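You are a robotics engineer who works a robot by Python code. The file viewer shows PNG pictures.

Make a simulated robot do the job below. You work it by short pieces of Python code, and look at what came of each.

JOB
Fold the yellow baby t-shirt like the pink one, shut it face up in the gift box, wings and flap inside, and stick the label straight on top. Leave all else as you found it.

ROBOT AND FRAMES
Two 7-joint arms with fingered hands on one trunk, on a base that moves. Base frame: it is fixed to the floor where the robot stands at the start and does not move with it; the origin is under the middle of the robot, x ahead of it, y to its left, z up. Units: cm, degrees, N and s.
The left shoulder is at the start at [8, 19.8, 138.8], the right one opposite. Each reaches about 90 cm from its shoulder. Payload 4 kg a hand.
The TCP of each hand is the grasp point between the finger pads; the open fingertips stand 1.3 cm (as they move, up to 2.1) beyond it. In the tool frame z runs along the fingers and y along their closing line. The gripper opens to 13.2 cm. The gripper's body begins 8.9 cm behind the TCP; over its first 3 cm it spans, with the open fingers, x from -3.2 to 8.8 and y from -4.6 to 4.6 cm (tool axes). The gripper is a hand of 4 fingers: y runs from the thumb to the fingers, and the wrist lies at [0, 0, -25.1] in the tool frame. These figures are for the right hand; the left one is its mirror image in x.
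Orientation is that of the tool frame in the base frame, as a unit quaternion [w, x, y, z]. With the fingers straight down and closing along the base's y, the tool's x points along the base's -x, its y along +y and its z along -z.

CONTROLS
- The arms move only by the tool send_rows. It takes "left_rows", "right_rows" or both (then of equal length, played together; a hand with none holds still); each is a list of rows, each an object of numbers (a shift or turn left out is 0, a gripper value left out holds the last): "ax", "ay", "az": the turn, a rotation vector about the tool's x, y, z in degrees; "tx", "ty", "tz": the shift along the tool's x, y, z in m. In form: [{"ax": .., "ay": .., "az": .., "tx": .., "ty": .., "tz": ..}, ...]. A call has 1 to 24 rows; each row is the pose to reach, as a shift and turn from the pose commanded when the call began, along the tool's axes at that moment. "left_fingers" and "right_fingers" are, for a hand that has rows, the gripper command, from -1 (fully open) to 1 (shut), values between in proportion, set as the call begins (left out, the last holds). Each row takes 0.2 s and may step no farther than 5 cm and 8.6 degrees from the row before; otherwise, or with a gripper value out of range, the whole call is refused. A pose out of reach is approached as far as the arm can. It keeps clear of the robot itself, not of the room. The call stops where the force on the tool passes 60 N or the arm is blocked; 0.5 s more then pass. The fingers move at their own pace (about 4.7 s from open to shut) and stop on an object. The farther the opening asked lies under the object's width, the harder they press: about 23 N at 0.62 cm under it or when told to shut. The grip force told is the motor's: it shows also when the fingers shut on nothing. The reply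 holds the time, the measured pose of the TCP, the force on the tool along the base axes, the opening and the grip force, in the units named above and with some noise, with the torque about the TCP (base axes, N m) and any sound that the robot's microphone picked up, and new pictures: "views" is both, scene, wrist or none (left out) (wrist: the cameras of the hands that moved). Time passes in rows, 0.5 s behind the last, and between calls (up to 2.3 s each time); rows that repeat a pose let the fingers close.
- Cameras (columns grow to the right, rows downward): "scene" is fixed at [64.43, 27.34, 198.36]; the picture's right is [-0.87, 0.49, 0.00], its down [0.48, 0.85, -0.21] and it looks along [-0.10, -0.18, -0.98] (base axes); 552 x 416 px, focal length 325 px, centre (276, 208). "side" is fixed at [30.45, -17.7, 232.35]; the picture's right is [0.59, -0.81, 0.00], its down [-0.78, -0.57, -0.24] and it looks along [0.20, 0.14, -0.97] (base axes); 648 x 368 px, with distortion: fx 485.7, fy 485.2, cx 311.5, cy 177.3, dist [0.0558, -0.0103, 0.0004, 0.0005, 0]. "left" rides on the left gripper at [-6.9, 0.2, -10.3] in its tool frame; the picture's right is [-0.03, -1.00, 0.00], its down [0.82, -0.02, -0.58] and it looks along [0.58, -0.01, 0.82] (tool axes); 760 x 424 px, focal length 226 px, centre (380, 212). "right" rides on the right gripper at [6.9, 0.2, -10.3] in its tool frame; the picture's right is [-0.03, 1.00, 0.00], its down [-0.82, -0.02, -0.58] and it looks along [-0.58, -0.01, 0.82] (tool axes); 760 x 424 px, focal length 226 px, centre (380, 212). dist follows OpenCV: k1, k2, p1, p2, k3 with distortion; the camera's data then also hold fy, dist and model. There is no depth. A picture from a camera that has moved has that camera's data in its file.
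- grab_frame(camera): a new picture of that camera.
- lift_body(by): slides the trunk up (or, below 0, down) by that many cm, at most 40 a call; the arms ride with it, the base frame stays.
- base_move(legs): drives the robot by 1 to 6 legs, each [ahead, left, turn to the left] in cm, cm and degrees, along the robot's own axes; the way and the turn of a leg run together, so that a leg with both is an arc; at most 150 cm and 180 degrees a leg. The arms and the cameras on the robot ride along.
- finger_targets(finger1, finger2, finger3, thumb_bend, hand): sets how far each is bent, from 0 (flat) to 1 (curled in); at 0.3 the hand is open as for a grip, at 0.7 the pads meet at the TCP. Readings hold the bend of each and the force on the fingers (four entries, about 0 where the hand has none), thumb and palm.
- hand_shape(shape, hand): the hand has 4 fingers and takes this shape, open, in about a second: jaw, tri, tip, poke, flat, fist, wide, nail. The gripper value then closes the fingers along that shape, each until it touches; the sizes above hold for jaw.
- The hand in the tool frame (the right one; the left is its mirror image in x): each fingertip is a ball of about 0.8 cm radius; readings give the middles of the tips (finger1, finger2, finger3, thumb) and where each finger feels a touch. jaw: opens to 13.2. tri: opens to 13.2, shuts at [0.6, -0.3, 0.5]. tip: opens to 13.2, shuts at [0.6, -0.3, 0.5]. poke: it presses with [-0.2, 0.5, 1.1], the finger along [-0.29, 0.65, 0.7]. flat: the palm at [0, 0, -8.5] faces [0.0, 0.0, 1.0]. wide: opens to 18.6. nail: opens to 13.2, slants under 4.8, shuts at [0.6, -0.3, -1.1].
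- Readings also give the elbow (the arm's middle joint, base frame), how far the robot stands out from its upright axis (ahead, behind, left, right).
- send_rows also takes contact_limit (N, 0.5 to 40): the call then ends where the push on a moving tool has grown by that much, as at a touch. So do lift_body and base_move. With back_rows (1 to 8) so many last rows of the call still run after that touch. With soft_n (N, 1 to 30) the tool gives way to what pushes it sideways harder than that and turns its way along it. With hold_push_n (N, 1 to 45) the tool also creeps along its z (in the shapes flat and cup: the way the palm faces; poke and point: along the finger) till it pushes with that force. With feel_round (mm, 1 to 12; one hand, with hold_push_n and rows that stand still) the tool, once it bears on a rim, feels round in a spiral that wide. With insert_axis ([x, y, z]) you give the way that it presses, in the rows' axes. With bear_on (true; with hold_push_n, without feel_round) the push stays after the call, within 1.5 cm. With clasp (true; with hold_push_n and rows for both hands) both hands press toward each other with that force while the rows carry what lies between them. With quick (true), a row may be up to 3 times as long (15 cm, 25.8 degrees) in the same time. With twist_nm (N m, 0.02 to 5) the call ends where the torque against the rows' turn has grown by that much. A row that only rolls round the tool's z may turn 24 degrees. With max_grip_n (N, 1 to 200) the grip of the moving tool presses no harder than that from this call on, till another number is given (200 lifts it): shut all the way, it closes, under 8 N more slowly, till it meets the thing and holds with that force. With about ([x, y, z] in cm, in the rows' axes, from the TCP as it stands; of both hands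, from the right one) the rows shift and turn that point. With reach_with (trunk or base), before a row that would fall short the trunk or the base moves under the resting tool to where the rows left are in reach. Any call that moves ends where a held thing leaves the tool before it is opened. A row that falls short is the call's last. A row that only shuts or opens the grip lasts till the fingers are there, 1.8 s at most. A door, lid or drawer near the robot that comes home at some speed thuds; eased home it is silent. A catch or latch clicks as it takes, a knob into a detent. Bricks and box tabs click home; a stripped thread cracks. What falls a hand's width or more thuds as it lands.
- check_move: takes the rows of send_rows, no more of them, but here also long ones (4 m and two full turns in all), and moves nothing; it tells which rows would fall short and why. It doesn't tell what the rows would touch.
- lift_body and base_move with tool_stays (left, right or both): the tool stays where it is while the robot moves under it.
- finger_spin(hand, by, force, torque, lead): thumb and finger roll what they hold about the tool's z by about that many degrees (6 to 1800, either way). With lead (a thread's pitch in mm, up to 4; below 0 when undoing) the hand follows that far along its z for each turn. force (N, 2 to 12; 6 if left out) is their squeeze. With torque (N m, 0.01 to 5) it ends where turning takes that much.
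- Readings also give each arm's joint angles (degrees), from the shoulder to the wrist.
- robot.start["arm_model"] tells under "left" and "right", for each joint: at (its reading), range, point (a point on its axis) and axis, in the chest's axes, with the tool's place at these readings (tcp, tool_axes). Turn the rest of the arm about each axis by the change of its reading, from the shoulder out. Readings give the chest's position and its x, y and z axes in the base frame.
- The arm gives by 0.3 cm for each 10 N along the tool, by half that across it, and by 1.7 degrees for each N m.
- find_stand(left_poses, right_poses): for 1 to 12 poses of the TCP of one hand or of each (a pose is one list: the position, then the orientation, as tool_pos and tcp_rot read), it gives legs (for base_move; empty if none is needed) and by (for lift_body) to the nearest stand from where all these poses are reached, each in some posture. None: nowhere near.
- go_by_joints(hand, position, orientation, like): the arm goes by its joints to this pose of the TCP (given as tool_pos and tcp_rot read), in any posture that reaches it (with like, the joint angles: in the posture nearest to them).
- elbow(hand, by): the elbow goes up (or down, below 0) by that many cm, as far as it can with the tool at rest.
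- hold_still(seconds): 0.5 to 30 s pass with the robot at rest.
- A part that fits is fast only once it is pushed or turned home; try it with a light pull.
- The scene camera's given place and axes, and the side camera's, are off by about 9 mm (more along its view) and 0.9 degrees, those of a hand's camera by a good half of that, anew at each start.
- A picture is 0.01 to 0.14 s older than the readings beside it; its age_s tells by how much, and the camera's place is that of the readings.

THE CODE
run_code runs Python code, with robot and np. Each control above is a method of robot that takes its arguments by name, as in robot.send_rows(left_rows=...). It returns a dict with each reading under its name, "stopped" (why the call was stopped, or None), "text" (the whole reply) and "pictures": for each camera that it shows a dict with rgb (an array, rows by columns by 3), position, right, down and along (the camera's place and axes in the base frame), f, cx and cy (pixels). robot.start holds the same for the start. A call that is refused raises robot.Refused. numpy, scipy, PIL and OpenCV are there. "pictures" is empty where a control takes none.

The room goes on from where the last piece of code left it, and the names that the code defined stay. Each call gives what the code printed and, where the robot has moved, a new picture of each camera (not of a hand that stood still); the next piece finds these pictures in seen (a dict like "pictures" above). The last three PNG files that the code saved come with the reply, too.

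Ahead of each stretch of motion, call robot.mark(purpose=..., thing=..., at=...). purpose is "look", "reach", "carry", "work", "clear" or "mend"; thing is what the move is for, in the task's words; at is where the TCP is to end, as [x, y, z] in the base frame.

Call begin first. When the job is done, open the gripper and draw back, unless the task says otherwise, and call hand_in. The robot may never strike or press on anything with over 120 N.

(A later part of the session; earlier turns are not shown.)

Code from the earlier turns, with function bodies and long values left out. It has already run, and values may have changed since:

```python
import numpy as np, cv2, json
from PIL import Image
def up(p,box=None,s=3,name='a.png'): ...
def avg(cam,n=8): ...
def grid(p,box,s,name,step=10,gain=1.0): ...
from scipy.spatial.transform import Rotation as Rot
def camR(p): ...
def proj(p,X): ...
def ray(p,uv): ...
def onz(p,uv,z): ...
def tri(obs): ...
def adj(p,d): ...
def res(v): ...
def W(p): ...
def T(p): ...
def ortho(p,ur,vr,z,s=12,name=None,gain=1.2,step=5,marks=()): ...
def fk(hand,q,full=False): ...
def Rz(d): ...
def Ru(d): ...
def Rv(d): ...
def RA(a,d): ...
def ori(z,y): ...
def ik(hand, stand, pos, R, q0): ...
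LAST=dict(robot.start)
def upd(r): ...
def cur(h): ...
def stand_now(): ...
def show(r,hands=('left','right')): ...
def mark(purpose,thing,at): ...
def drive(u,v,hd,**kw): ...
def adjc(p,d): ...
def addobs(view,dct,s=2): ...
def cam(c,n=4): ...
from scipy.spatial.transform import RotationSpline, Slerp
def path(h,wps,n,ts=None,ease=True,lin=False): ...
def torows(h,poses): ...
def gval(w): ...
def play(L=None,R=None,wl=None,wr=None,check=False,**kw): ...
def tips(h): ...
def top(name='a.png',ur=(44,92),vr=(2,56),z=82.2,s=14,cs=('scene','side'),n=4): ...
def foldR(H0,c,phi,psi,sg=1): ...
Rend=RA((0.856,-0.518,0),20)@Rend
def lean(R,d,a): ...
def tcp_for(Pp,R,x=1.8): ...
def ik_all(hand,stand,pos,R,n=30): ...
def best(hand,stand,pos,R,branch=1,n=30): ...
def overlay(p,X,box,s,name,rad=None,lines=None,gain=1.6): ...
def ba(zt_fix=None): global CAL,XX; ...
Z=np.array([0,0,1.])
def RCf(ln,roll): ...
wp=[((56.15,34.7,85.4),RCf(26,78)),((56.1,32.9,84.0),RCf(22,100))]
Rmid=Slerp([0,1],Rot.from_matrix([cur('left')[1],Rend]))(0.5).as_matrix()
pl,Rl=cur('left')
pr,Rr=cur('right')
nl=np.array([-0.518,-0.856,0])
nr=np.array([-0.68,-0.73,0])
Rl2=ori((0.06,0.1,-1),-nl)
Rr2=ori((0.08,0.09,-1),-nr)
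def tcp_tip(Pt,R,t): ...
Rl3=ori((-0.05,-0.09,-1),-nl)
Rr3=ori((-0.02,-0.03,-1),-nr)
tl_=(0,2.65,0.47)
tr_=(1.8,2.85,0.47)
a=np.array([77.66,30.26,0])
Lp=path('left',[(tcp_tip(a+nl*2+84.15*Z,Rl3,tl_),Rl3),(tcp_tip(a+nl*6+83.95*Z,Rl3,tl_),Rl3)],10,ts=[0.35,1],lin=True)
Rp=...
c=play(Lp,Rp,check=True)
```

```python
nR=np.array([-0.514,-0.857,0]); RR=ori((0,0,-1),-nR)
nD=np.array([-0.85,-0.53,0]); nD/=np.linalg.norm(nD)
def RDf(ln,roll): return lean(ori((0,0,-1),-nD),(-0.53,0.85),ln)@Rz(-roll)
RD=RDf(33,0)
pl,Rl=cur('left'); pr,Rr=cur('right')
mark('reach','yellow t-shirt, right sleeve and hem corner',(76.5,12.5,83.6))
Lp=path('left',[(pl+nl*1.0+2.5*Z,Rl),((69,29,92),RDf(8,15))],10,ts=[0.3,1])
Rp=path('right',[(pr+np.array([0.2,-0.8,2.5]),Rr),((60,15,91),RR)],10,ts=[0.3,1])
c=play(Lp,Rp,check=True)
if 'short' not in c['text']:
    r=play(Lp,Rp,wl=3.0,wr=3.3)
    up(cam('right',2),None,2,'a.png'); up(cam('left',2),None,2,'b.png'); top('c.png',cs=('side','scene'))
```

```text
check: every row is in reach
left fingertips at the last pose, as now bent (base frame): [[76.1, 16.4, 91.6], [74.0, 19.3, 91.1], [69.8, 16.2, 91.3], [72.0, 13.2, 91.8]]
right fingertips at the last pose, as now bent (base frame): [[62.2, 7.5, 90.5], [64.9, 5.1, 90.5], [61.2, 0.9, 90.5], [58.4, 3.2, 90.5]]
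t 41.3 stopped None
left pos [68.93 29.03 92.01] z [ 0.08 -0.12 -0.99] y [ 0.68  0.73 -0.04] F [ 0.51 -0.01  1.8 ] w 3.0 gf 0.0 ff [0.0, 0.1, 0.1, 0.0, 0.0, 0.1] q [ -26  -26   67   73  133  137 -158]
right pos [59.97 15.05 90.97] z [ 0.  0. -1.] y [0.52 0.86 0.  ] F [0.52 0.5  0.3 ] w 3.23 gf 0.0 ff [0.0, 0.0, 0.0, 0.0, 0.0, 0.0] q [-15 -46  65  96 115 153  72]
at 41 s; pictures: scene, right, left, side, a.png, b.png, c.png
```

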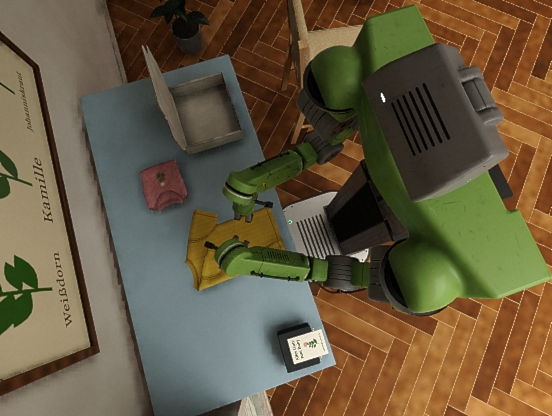

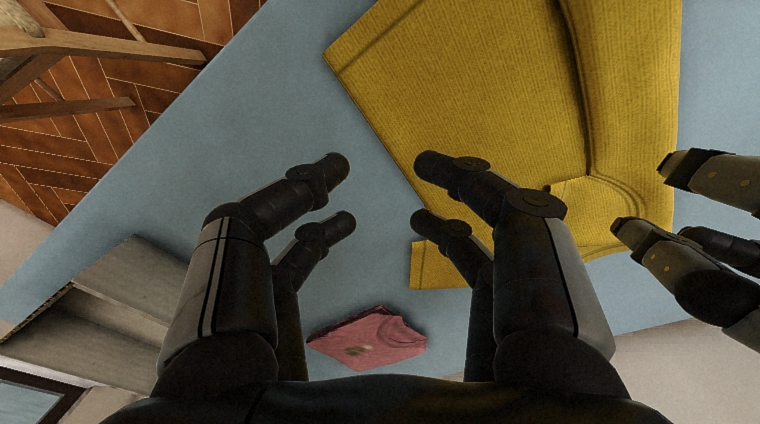

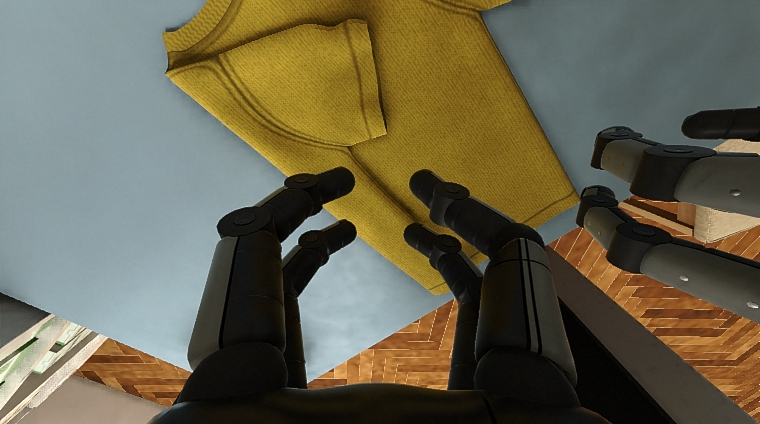

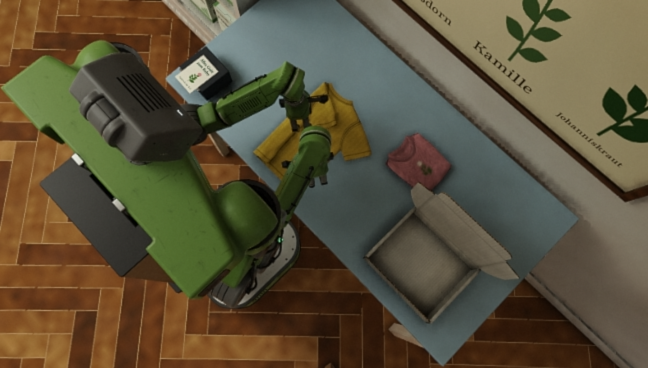

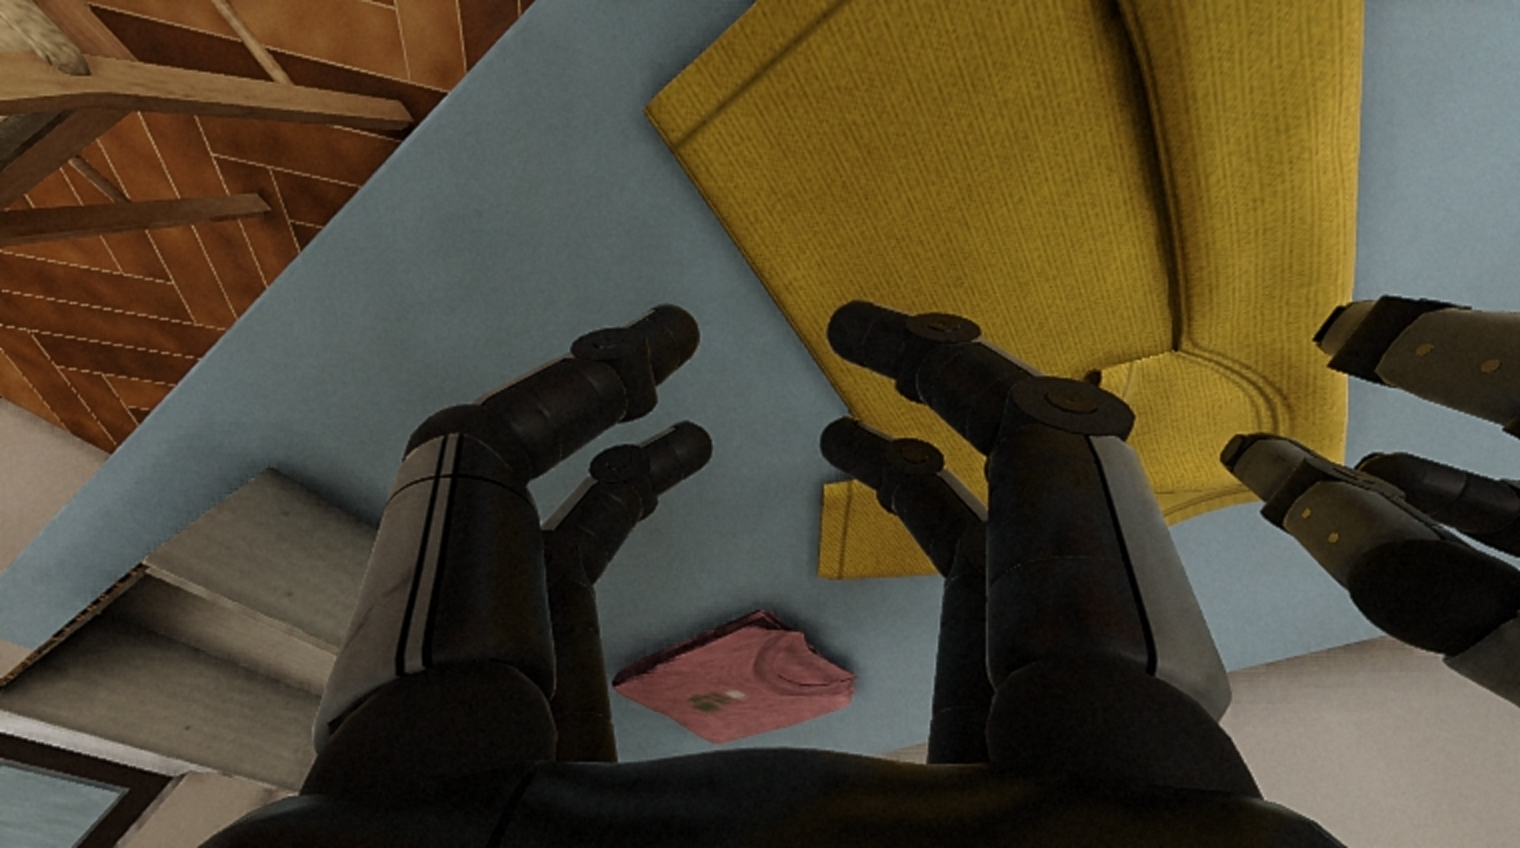

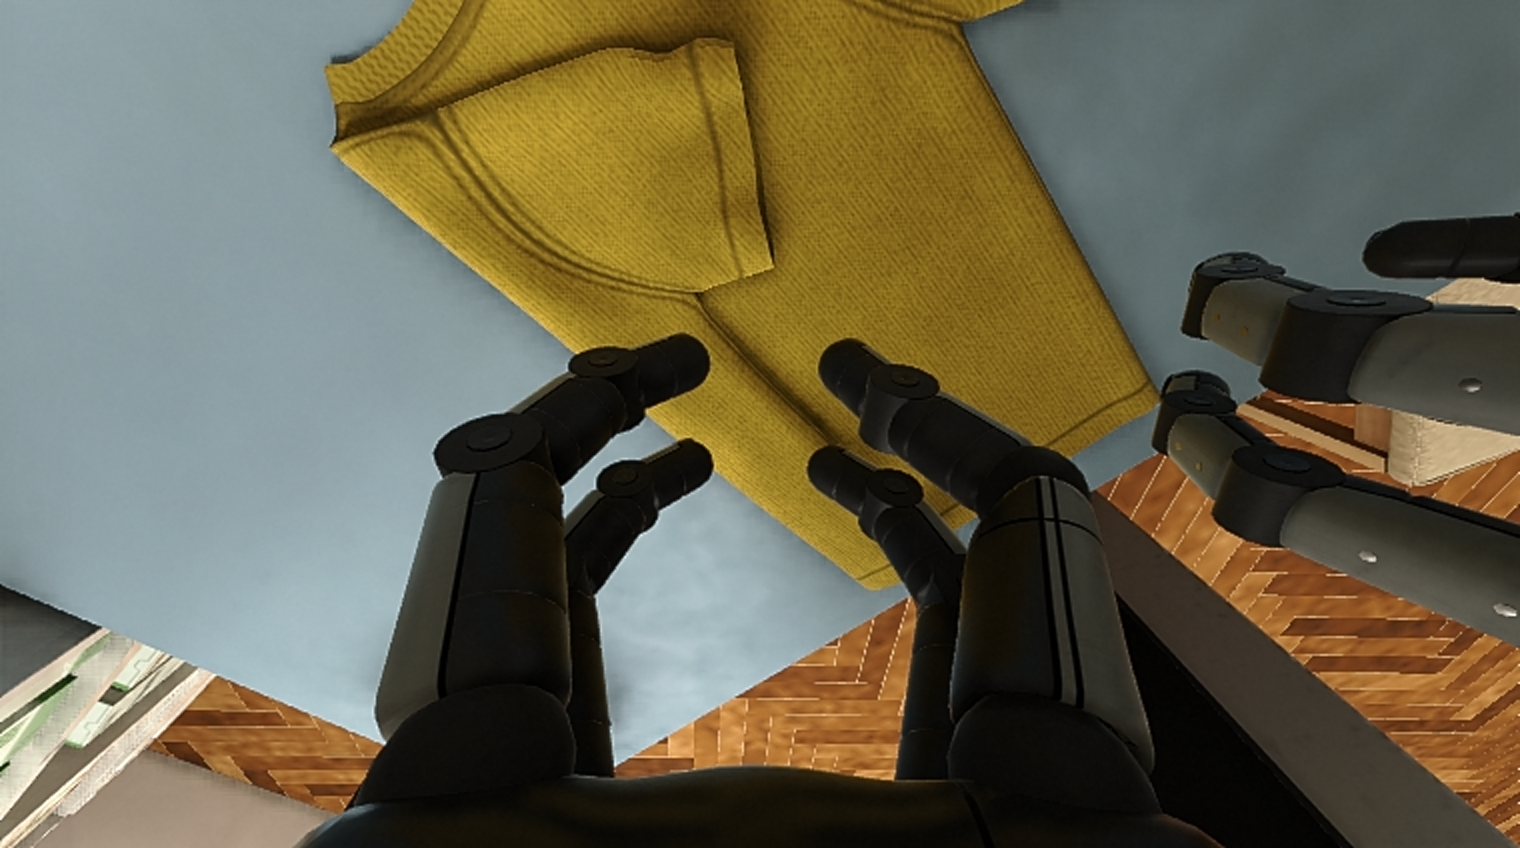

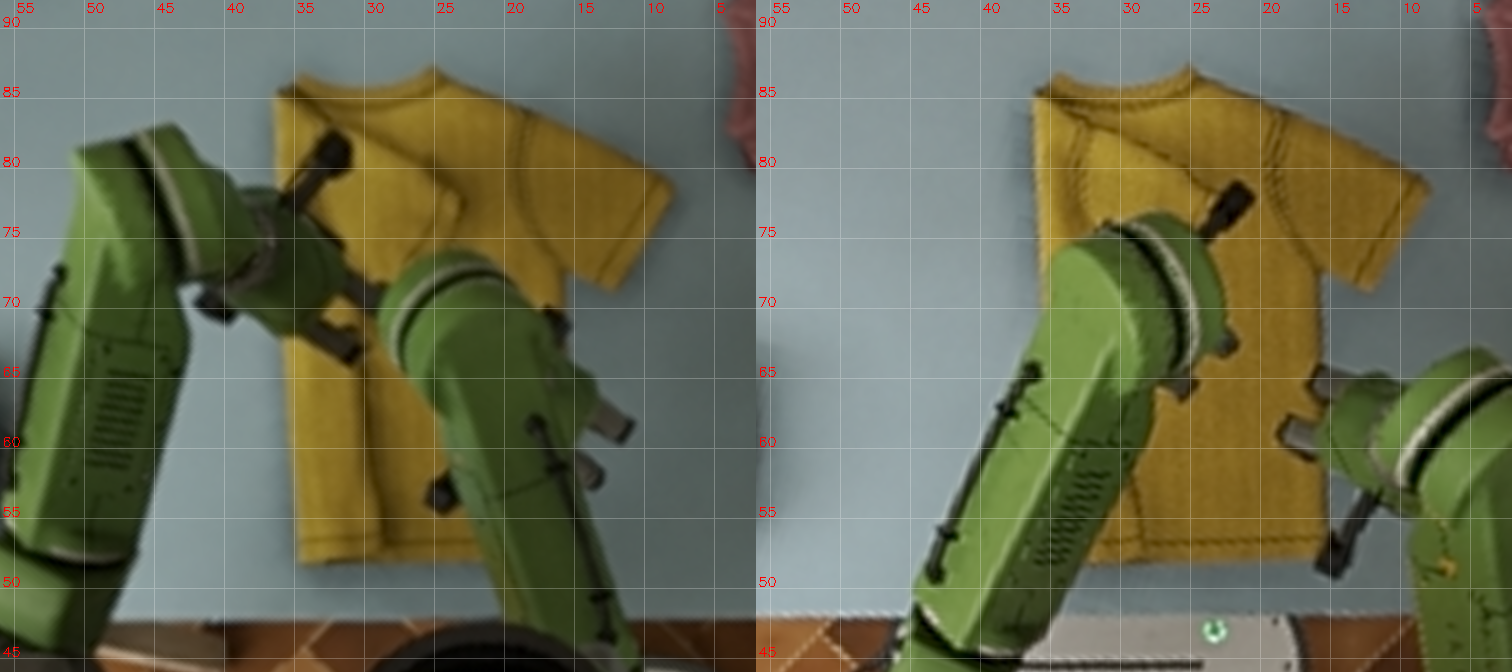

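```python
pS=np.array([76.5,12.6,83.62]); PpD=np.array([55.1,17.2,83.1]); pD=tcp_for(PpD,RD)
Rp=path('right',[((70,12.8,89),RR),(pS+2.0*Z,RR)],14,ts=[0.45,1])
Lp=path('left',[((62,27,90.5),RDf(20,5)),(pD+np.array([-0.1,0.6,2.2]),RD)],14,ts=[0.5,1])
c=play(Lp,Rp,check=True)
if 'short' not in c['text']:
    r=play(Lp,Rp,wl=3.3)
    tl=pD+(np.array(LAST['left_fingertips'])@RD.T); tr=pS+(np.array(LAST['right_fingertips'])@RR.T); print(tl,tr)
    Image.fromarray(np.hstack([ortho(cam('left'),(46,66),(8,30),82.3,30,marks=tl[[1,2]]),ortho(cam('right'),(66,86),(2,24),82.3,30,marks=tr)])).save('a.png')
```

```text
check: every row is in reach
left fingertips at the last pose, as now bent (base frame): [[60.5, 5.8, 87.2], [59.4, 8.6, 85.2], [55.1, 6.9, 85.2], [56.3, 4.0, 87.2]]
right fingertips at the last pose, as now bent (base frame): [[77.8, 1.8, 85.2], [80.5, -0.5, 85.2], [77.3, -4.1, 85.2], [74.6, -1.7, 85.1]]
t 44.5 stopped None
left pos [55.66 16.7  86.66] z [ 0.29 -0.46 -0.84] y [0.85 0.53 0.  ] F [-0.88  0.35  1.4 ] w 3.35 gf 0.0 ff [0.1, 0.1, 0.0, 0.0, 0.0, 0.1] q [ -55  -40   41  104  156   86 -118]
right pos [76.57 12.63 85.65] z [ 0.  0. -1.] y [0.52 0.86 0.  ] F [0.18 0.13 1.9 ] w 3.23 gf 0.0 ff [0.1, 0.0, 0.1, 0.0, 0.1, 0.0] q [ -6  -6  44  69 128 137  76]
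[[58.84 16.03 85.08]
 [57.21 18.54 83.11]
 [53.04 16.01 83.13]
 [54.67 13.25 85.1 ]] [[76.21 15.67 83.19]
 [79.25 13.71 83.13]
 [76.79  9.57 83.08]
 [73.65 11.45 83.04]]
at 44 s; pictures: scene, right, left, side, a.png
```

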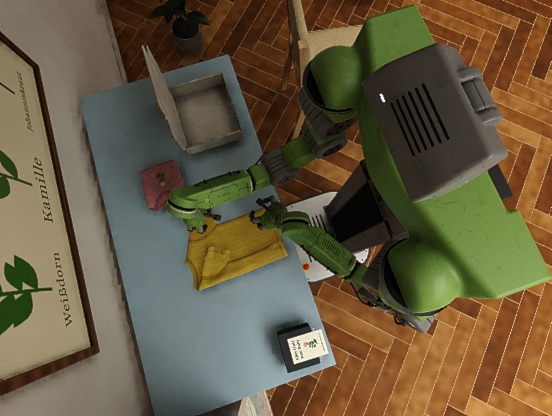

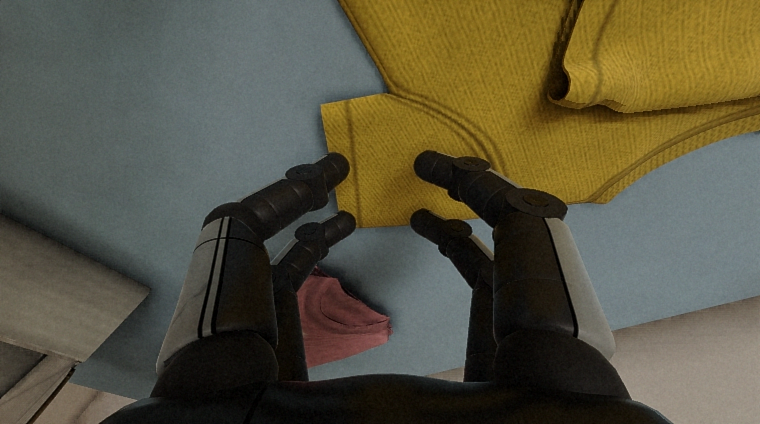

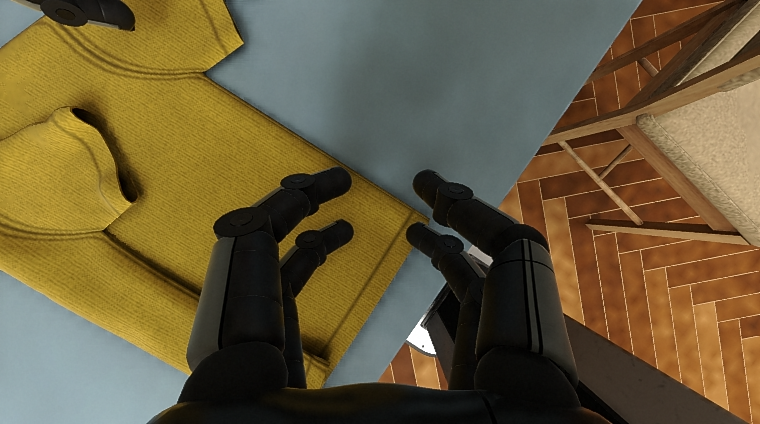

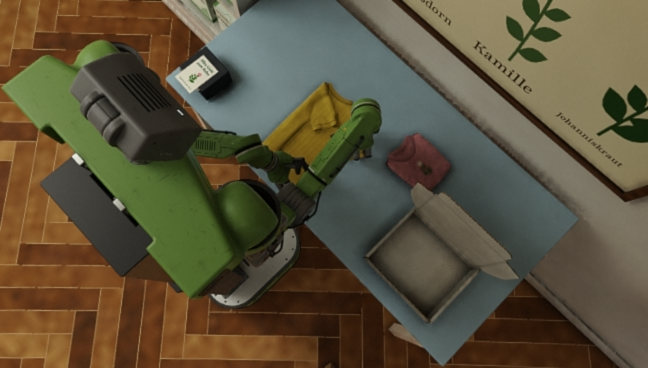

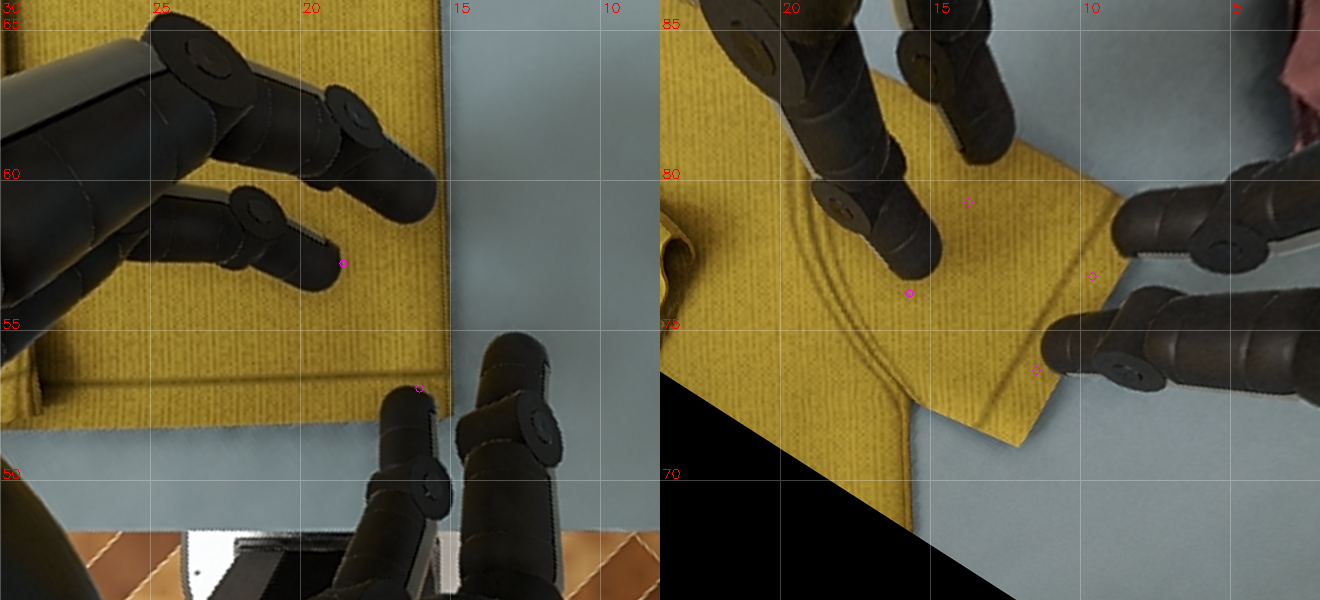

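```python
pD=tcp_for(PpD+np.array([-0.15,-0.2,0]),RD)
Lp=path('left',[(pD+0.1*Z,RD)],6); Rp=path('right',[(pS+0.15*Z,RR)],6)
r=play(Lp,Rp,contact_limit=10)
mark('work','yellow t-shirt, right sleeve and hem corner',pS-nR*1.4)
pl,Rl=cur('left'); pr,Rr=cur('right')
r=play([(pl-0.1*Z,Rl)]*4,[(pr-0.1*Z,Rr)]*4,hold_push_n=7.5)
print(tips('left'),tips('right'))
if LAST['left_contact_force'][2]>4 and LAST['right_contact_force'][2]>5:
    pl,Rl=cur('left'); pr,Rr=cur('right'); fr=[0.3,0.5,0.7,0.88,1,1,1,1,1]
    r=play([(pl-nD*1.0*f,Rl) for f in fr],[(pr-nR*1.5*f,Rr) for f in fr],wl=0,wr=0,hold_push_n=7.5)
    print(tips('left'),tips('right'))
    up(cam('right',2),(200,0,600,300),3,'a.png'); up(cam('left',2),(200,50,600,350),3,'b.png'); top('c.png',cs=('side','scene'))
```

```text
t 46.0 stopped None
left pos [55.57 16.01 84.56] z [ 0.29 -0.46 -0.84] y [0.85 0.53 0.  ] F [ 0.7  -1.09  4.3 ] w 3.35 gf 0.0 ff [0.0, 0.0, 0.0, 0.1, 0.1, 0.0] q [ -56  -38   38  101  158   82 -116]
right pos [76.46 12.54 83.81] z [ 0.  0. -1.] y [0.51 0.86 0.  ] F [0.83 0.45 1.8 ] w 3.23 gf 0.0 ff [0.1, 0.0, 0.1, 0.0, 0.0, 0.0] q [ -6  -5  41  69 131 133  78]
t 47.3 stopped None
left pos [55.67 15.96 84.51] z [ 0.29 -0.46 -0.84] y [0.85 0.53 0.  ] F [ 0.24 -0.77  9.7 ] w 3.33 gf 0.0 ff [0.1, 0.2, 0.1, 0.0, 0.1, 0.1] q [ -56  -37   38  101  158   82 -116]
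right pos [76.48 12.6  83.6 ] z [ 0.  0. -1.] y [0.51 0.86 0.  ] F [ 1.52 -0.54  8.4 ] w 3.45 gf 0.1 ff [0.0, 0.0, 0.0, 0.0, 0.0, 0.0] q [ -6  -5  40  69 132 132  78]
[[58.75 15.84 85.1 ]
 [57.02 18.29 83.1 ]
 [52.85 15.7  83.13]
 [54.59 13.06 85.1 ]] [[76.18 15.49 83.08]
 [79.23 13.73 83.12]
 [76.81  9.53 83.12]
 [73.56 11.43 83.11]]
t 49.6 stopped None
left pos [56.51 16.42 84.56] z [ 0.29 -0.46 -0.84] y [0.85 0.53 0.  ] F [ 0.19 -0.47  8.6 ] w 0.0 gf 22.5 ff [0.0, 0.0, 0.5, 0.0, 0.1, 0.0] q [ -54  -37   38  101  159   82 -118]
right pos [77.31 13.89 83.65] z [ 0.01 -0.   -1.  ] y [0.51 0.86 0.  ] F [-0.85  0.76  7.1 ] w 0.0 gf 23.2 ff [0.1, 0.0, 0.1, 0.1, 0.0, 0.1] q [ -8  -2  39  68 132 131  81]
[[58.24 15.28 85.01]
 [56.63 17.83 83.12]
 [55.27 16.94 83.09]
 [57.34 14.58 85.06]] [[76.1  15.43 83.13]
 [79.36 13.81 82.98]
 [78.54 12.28 83.08]
 [75.31 14.03 83.13]]
at 55 s; pictures: scene, right, left, side, a.png, b.png, c.png
```

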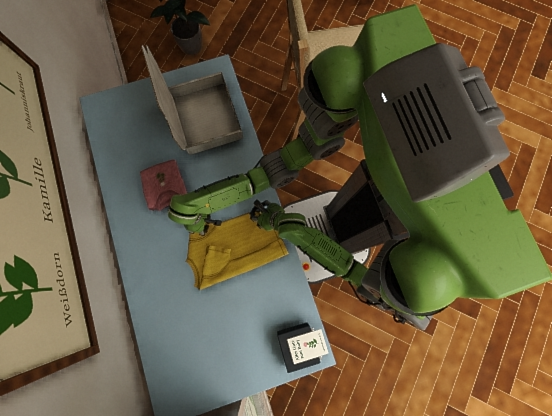

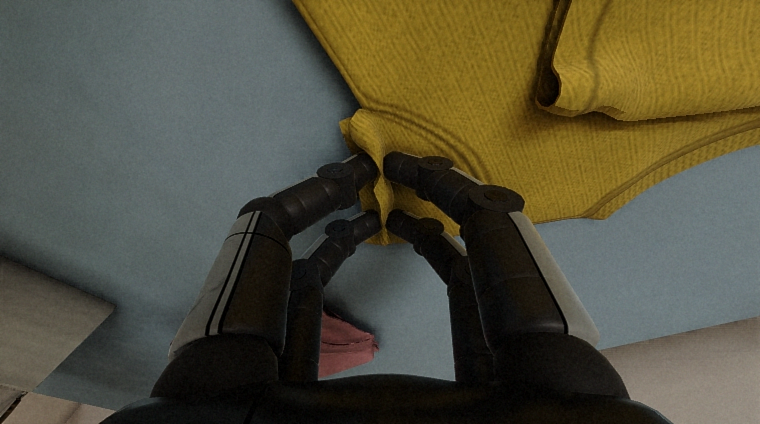

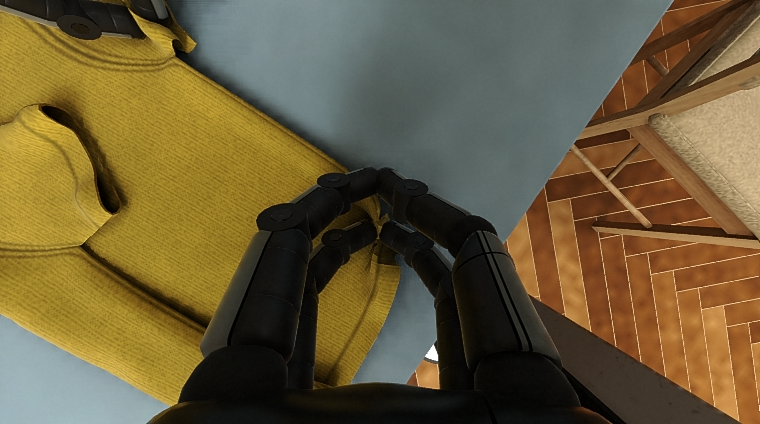

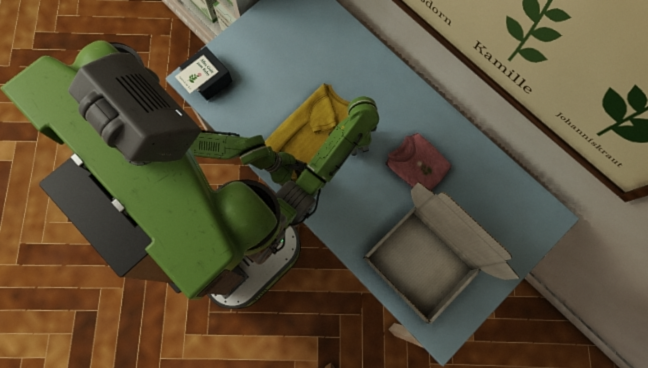

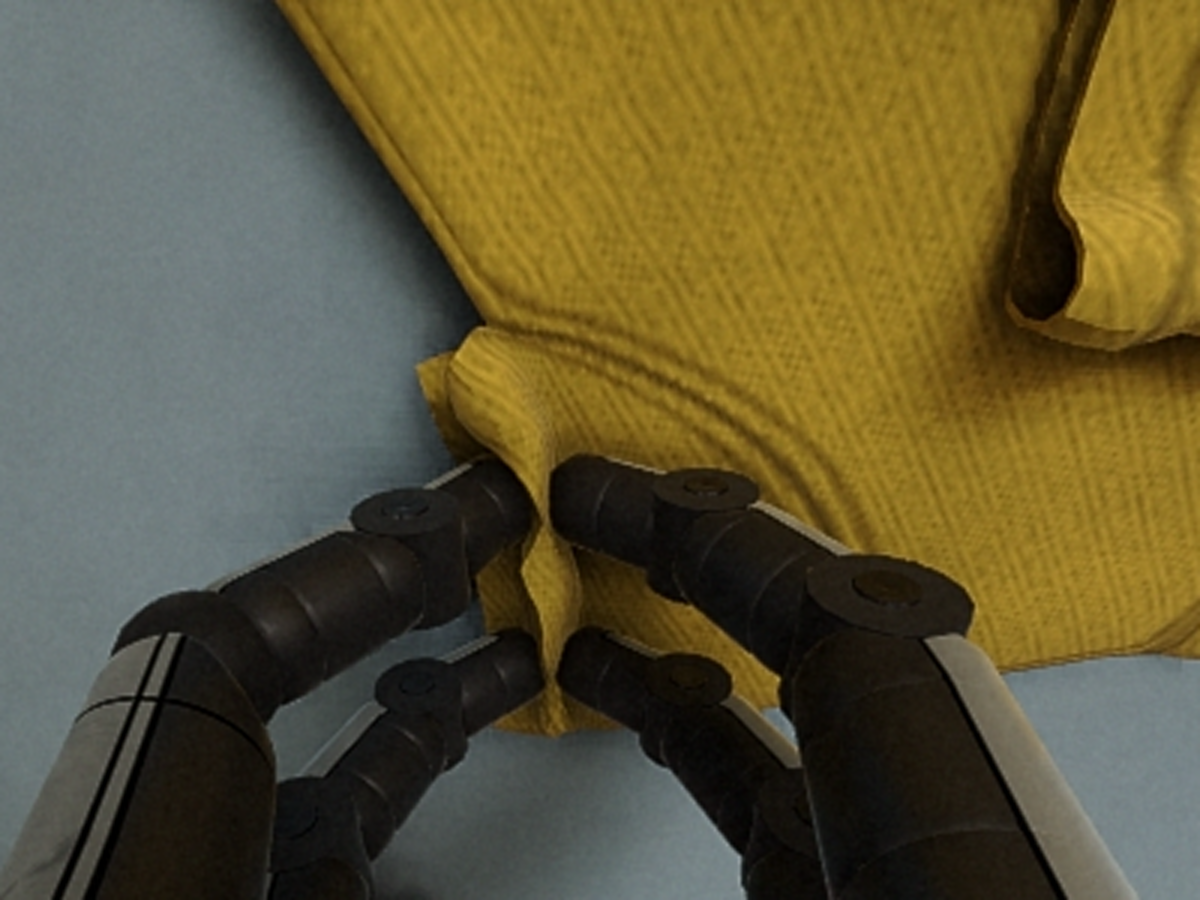

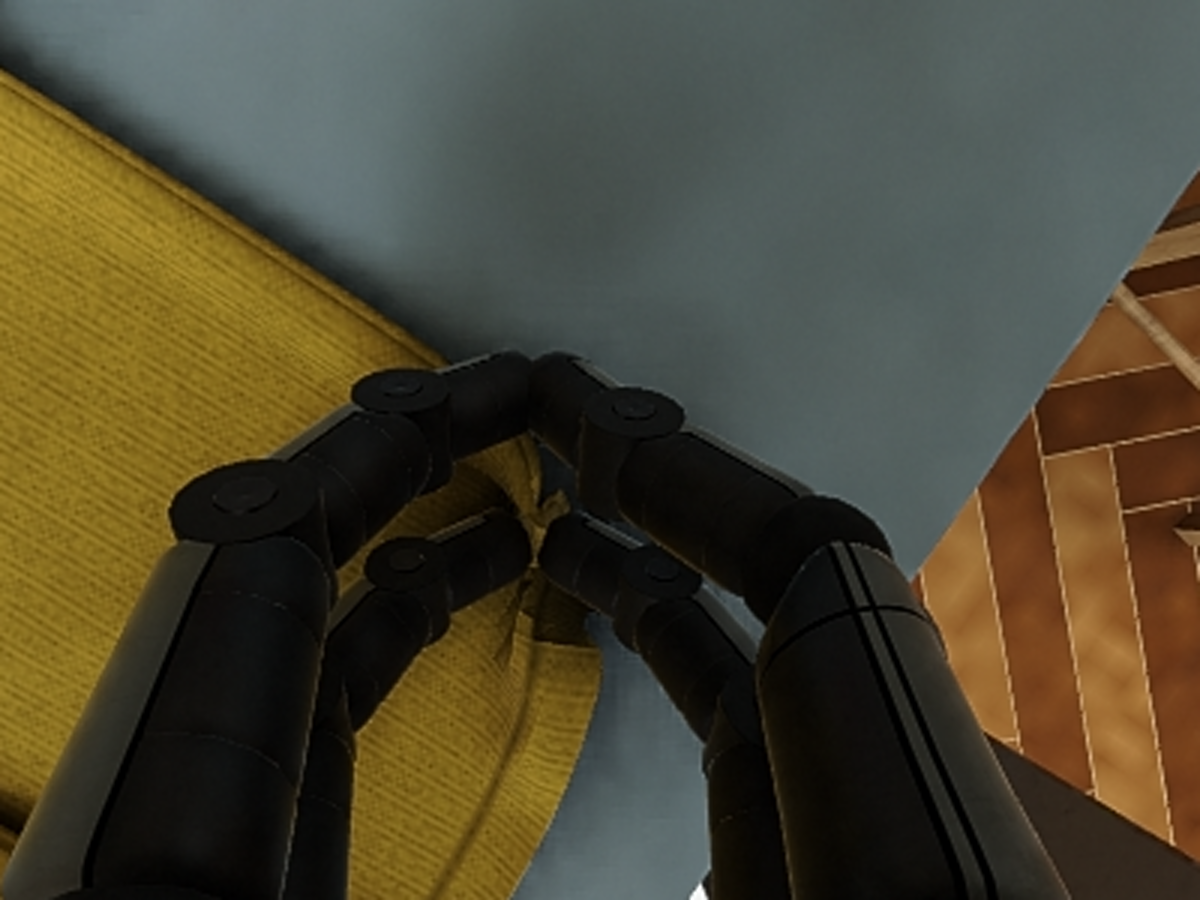

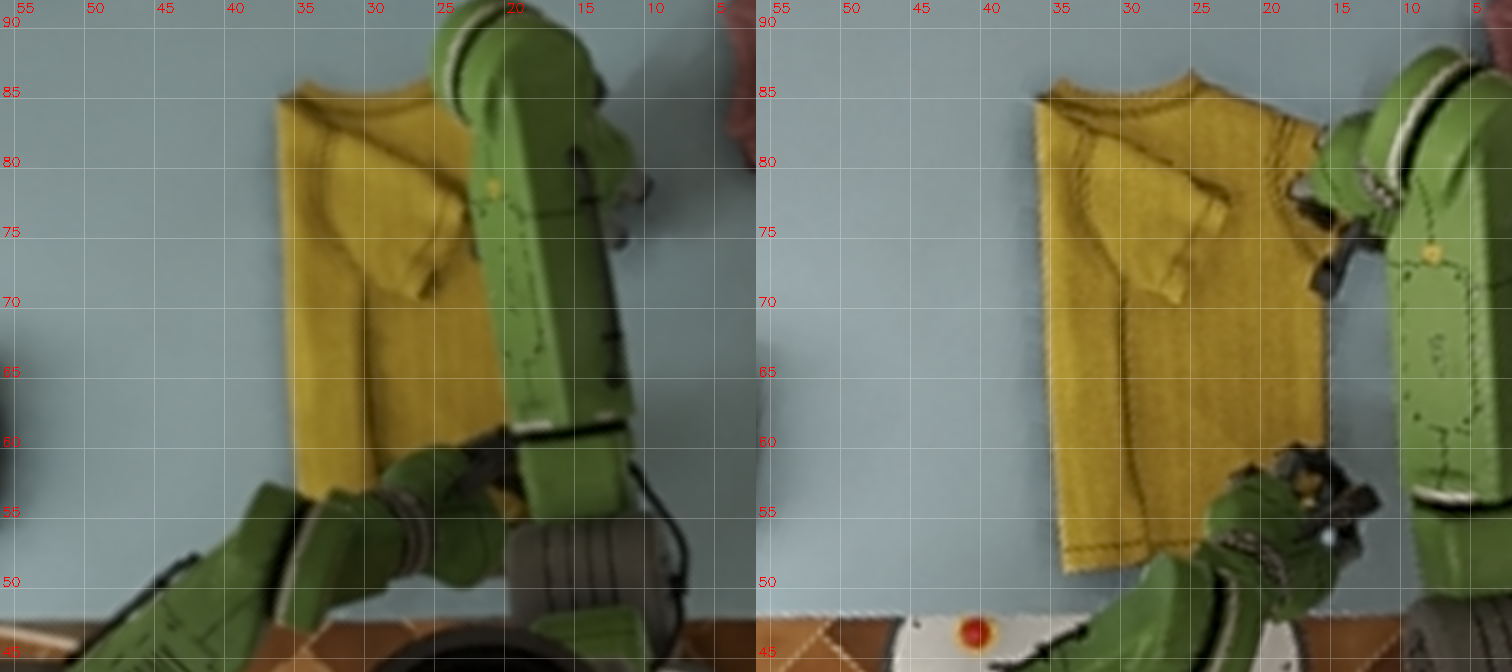

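```python
RendR=RA((0.856,0.518,0),-18)@ori((0,0,-1),(-0.518,0.856,0)); print(RendR[:,2])
RapexR=ori((0.36,0,-0.93),(0,1,0))
RmidR=Slerp([0,1],Rot.from_matrix([RapexR,RendR]))(0.5).as_matrix()
mark('work','yellow t-shirt, right side fold',(77.0,28.0,84.9))
Rp=path('right',[((77.2,16.9,87.1),ori((0.2,0,-1),(0.3,0.95,0))),((77.1,20.7,89.6),RapexR),((77.0,24.7,87.9),RmidR),((77.0,28.0,84.9),RendR)],20,ts=[0.25,0.5,0.75,1])
wp=[((55.8,18.4,84.5),RDf(33,22)),((55.6,20.1,85.6),RDf(30,52)),((55.55,21.8,85.1),RDf(26,78)),((55.5,23.2,84.0),RDf(22,100))]
Lp=path('left',[(tcp_for(p,R),R) for p,R in wp],20,ts=[0.25,0.5,0.75,1])
c=play(Lp,Rp,check=True)
if 'short' not in c['text']:
    r=play(Lp,Rp)
    print(tips('left'),tips('right'))
    up(cam('right',1),None,2,'a.png'); up(cam('left',1),None,2,'b.png'); top('c.png',cs=('right','left'),n=1)
```

```text
[ 0.16 -0.26 -0.95]
check: every row is in reach
left fingertips at the last pose, as now bent (base frame): [[61.5, 15.3, 83.1], [58.3, 13.7, 83.2], [59.1, 12.4, 83.8], [62.0, 14.7, 83.4]]
right fingertips at the last pose, as now bent (base frame): [[78.8, 13.7, 83.9], [82.1, 15.1, 83.7], [82.7, 13.7, 84.2], [79.4, 12.3, 84.4]]
t 60.4 stopped None
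left pos [56.79 24.56 84.06] z [ 0.19 -0.32 -0.93] y [-0.63  0.68 -0.37] F [ 0.06 -0.9   2.8 ] w 0.0 gf 23.4 ff [0.1, 0.1, 0.0, 0.0, 0.1, 0.0] q [-42 -40  38 107 155 101 -38]
right pos [76.92 28.   84.6 ] z [ 0.15 -0.27 -0.95] y [-0.49  0.82 -0.3 ] F [ 1.22 -1.71  0.8 ] w 0.0 gf 22.6 ff [0.0, 0.1, 0.0, 0.1, 0.0, 0.0] q [-34   5  41  55 117 126  46]
[[57.84 26.05 83.14]
 [55.06 23.82 83.32]
 [55.89 22.76 83.84]
 [58.39 25.55 83.44]] [[75.07 27.51 83.92]
 [78.09 29.54 83.63]
 [78.88 28.2  84.22]
 [75.8  26.1  84.41]]
at 60 s; pictures: scene, right, left, side, a.png, b.png, c.png
```

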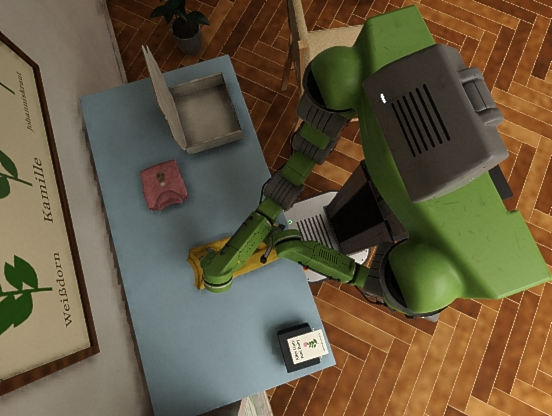

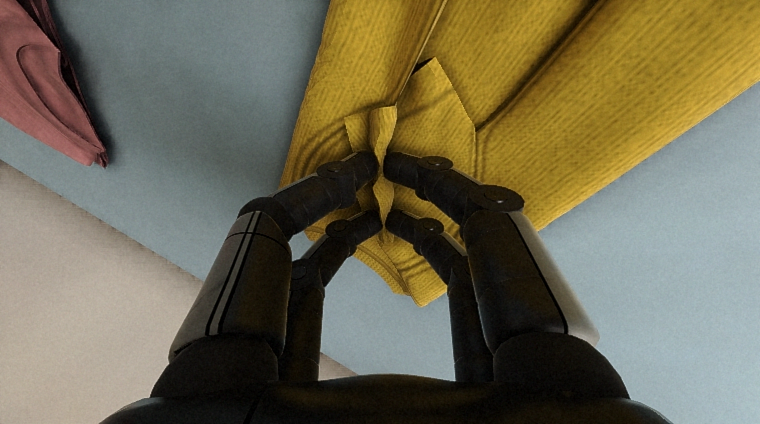

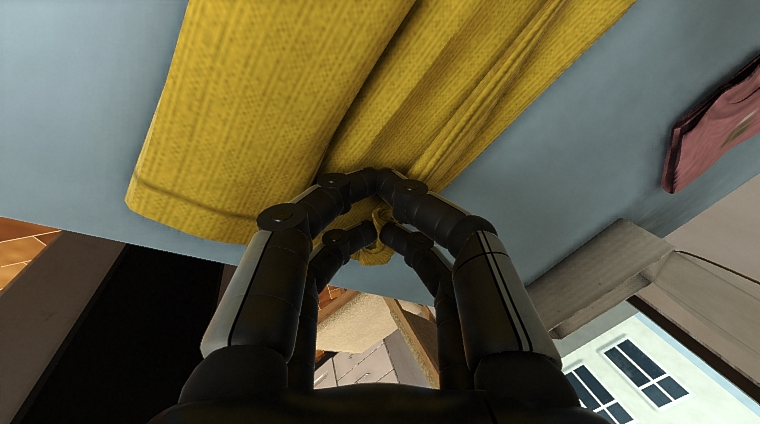

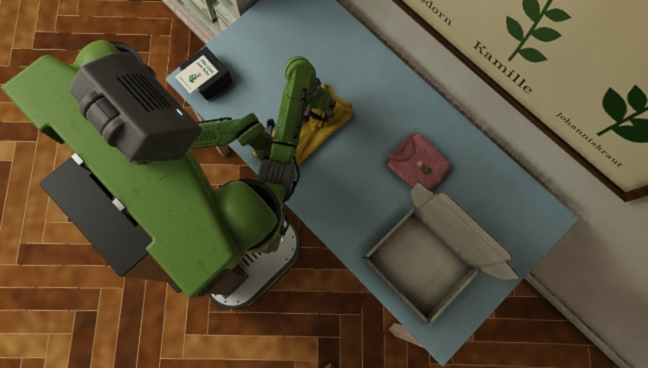

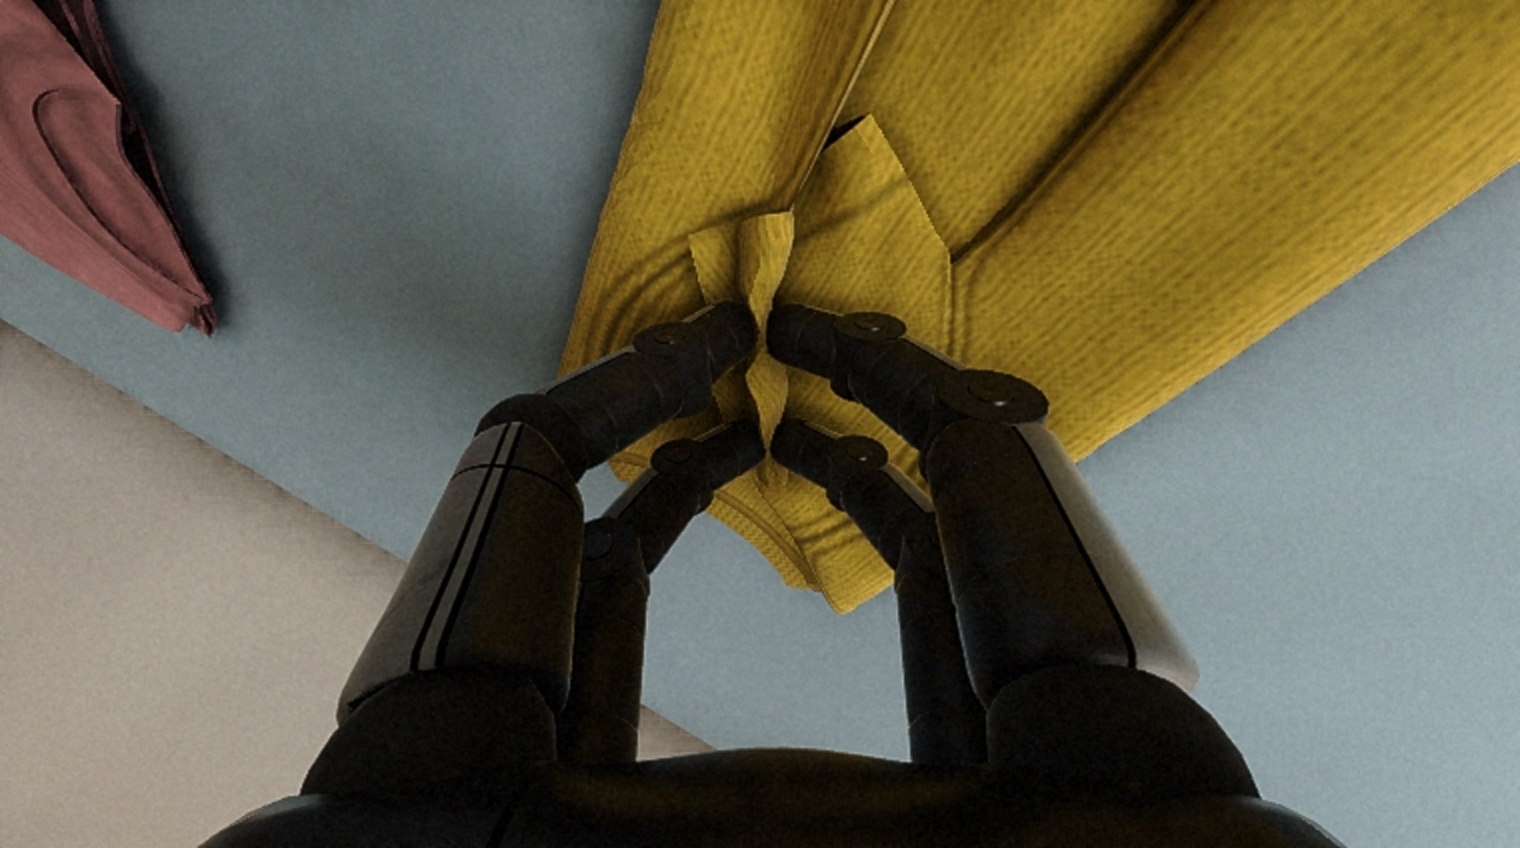

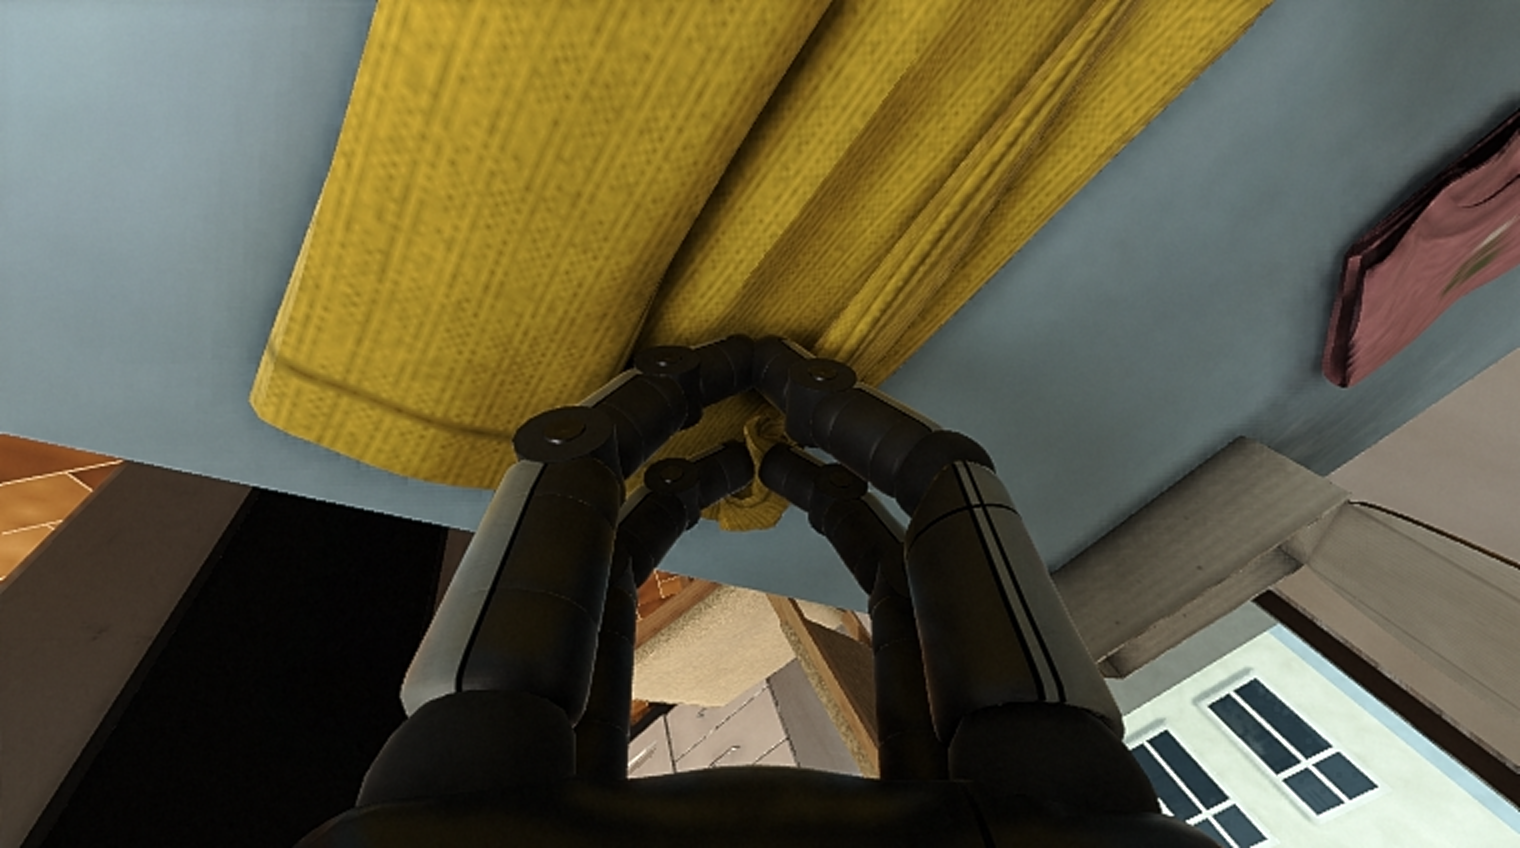

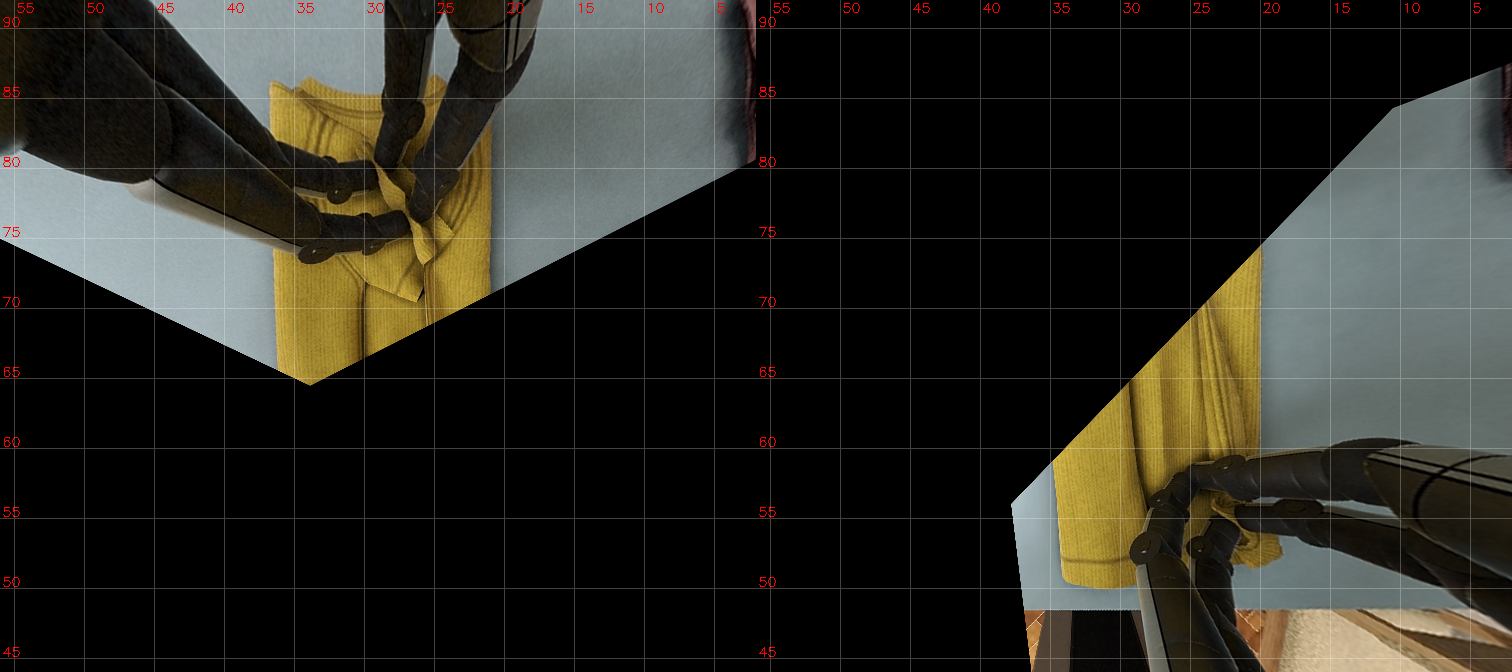

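```python
pl,Rl=cur('left'); pr,Rr=cur('right')
nl=np.array([-0.55,0.835,0]); nr=np.array([-0.518,0.856,0])
Rl2=ori((0.04,-0.06,-1),nl); Rr2=ori((0.05,-0.08,-1),nr)
tL=(1.78,-2.45,0.45); tR=(0,-2.4,0.5)
mark('clear','yellow t-shirt, right side fold',pr+nr*1.8)
Lp=path('left',[(tcp_tip((55.8,22.9,84.1),Rl2,tL),Rl2)],7,ease=False); Rp=path('right',[(tcp_tip((77.25,27.3,84.7),Rr2,tR),Rr2)],7,ease=False)
c=play(Lp,Rp,check=True)
if 'short' not in c['text']:
    r=play(Lp,Rp,wl=3.3,wr=3.3)
    print(tips('left'),tips('right'))
    up(cam('right',1),(200,0,600,300),3.5,'a.png'); up(cam('left',1),(200,0,600,330),3.5,'b.png'); top('c.png',cs=('right','left'),n=1)
```

```text
check: left hand would fall short: row 6, 7 (row 6: the arm would meet the other arm; short by 0.4 cm and 5.0 degrees; no clear posture reaches the last pose from here; it does with the base 10.0 cm ahead and 0.0 to the left; it does with the tool turned by [-14.0, -6.0, 0.0] degrees about the base axes; with reach_with the robot looks for a place from which the rows are in reach)
left fingertips at the last pose, as now bent (base frame): [[61.0, 16.9, 83.7], [57.6, 15.7, 83.7], [58.2, 14.3, 83.8], [61.5, 16.1, 83.7]]
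right fingertips at the last pose, as now bent (base frame): [[78.1, 15.4, 84.4], [81.4, 16.8, 84.3], [82.0, 15.3, 84.4], [78.5, 13.8, 84.5]]
at 60 s; pictures: scene, side
```

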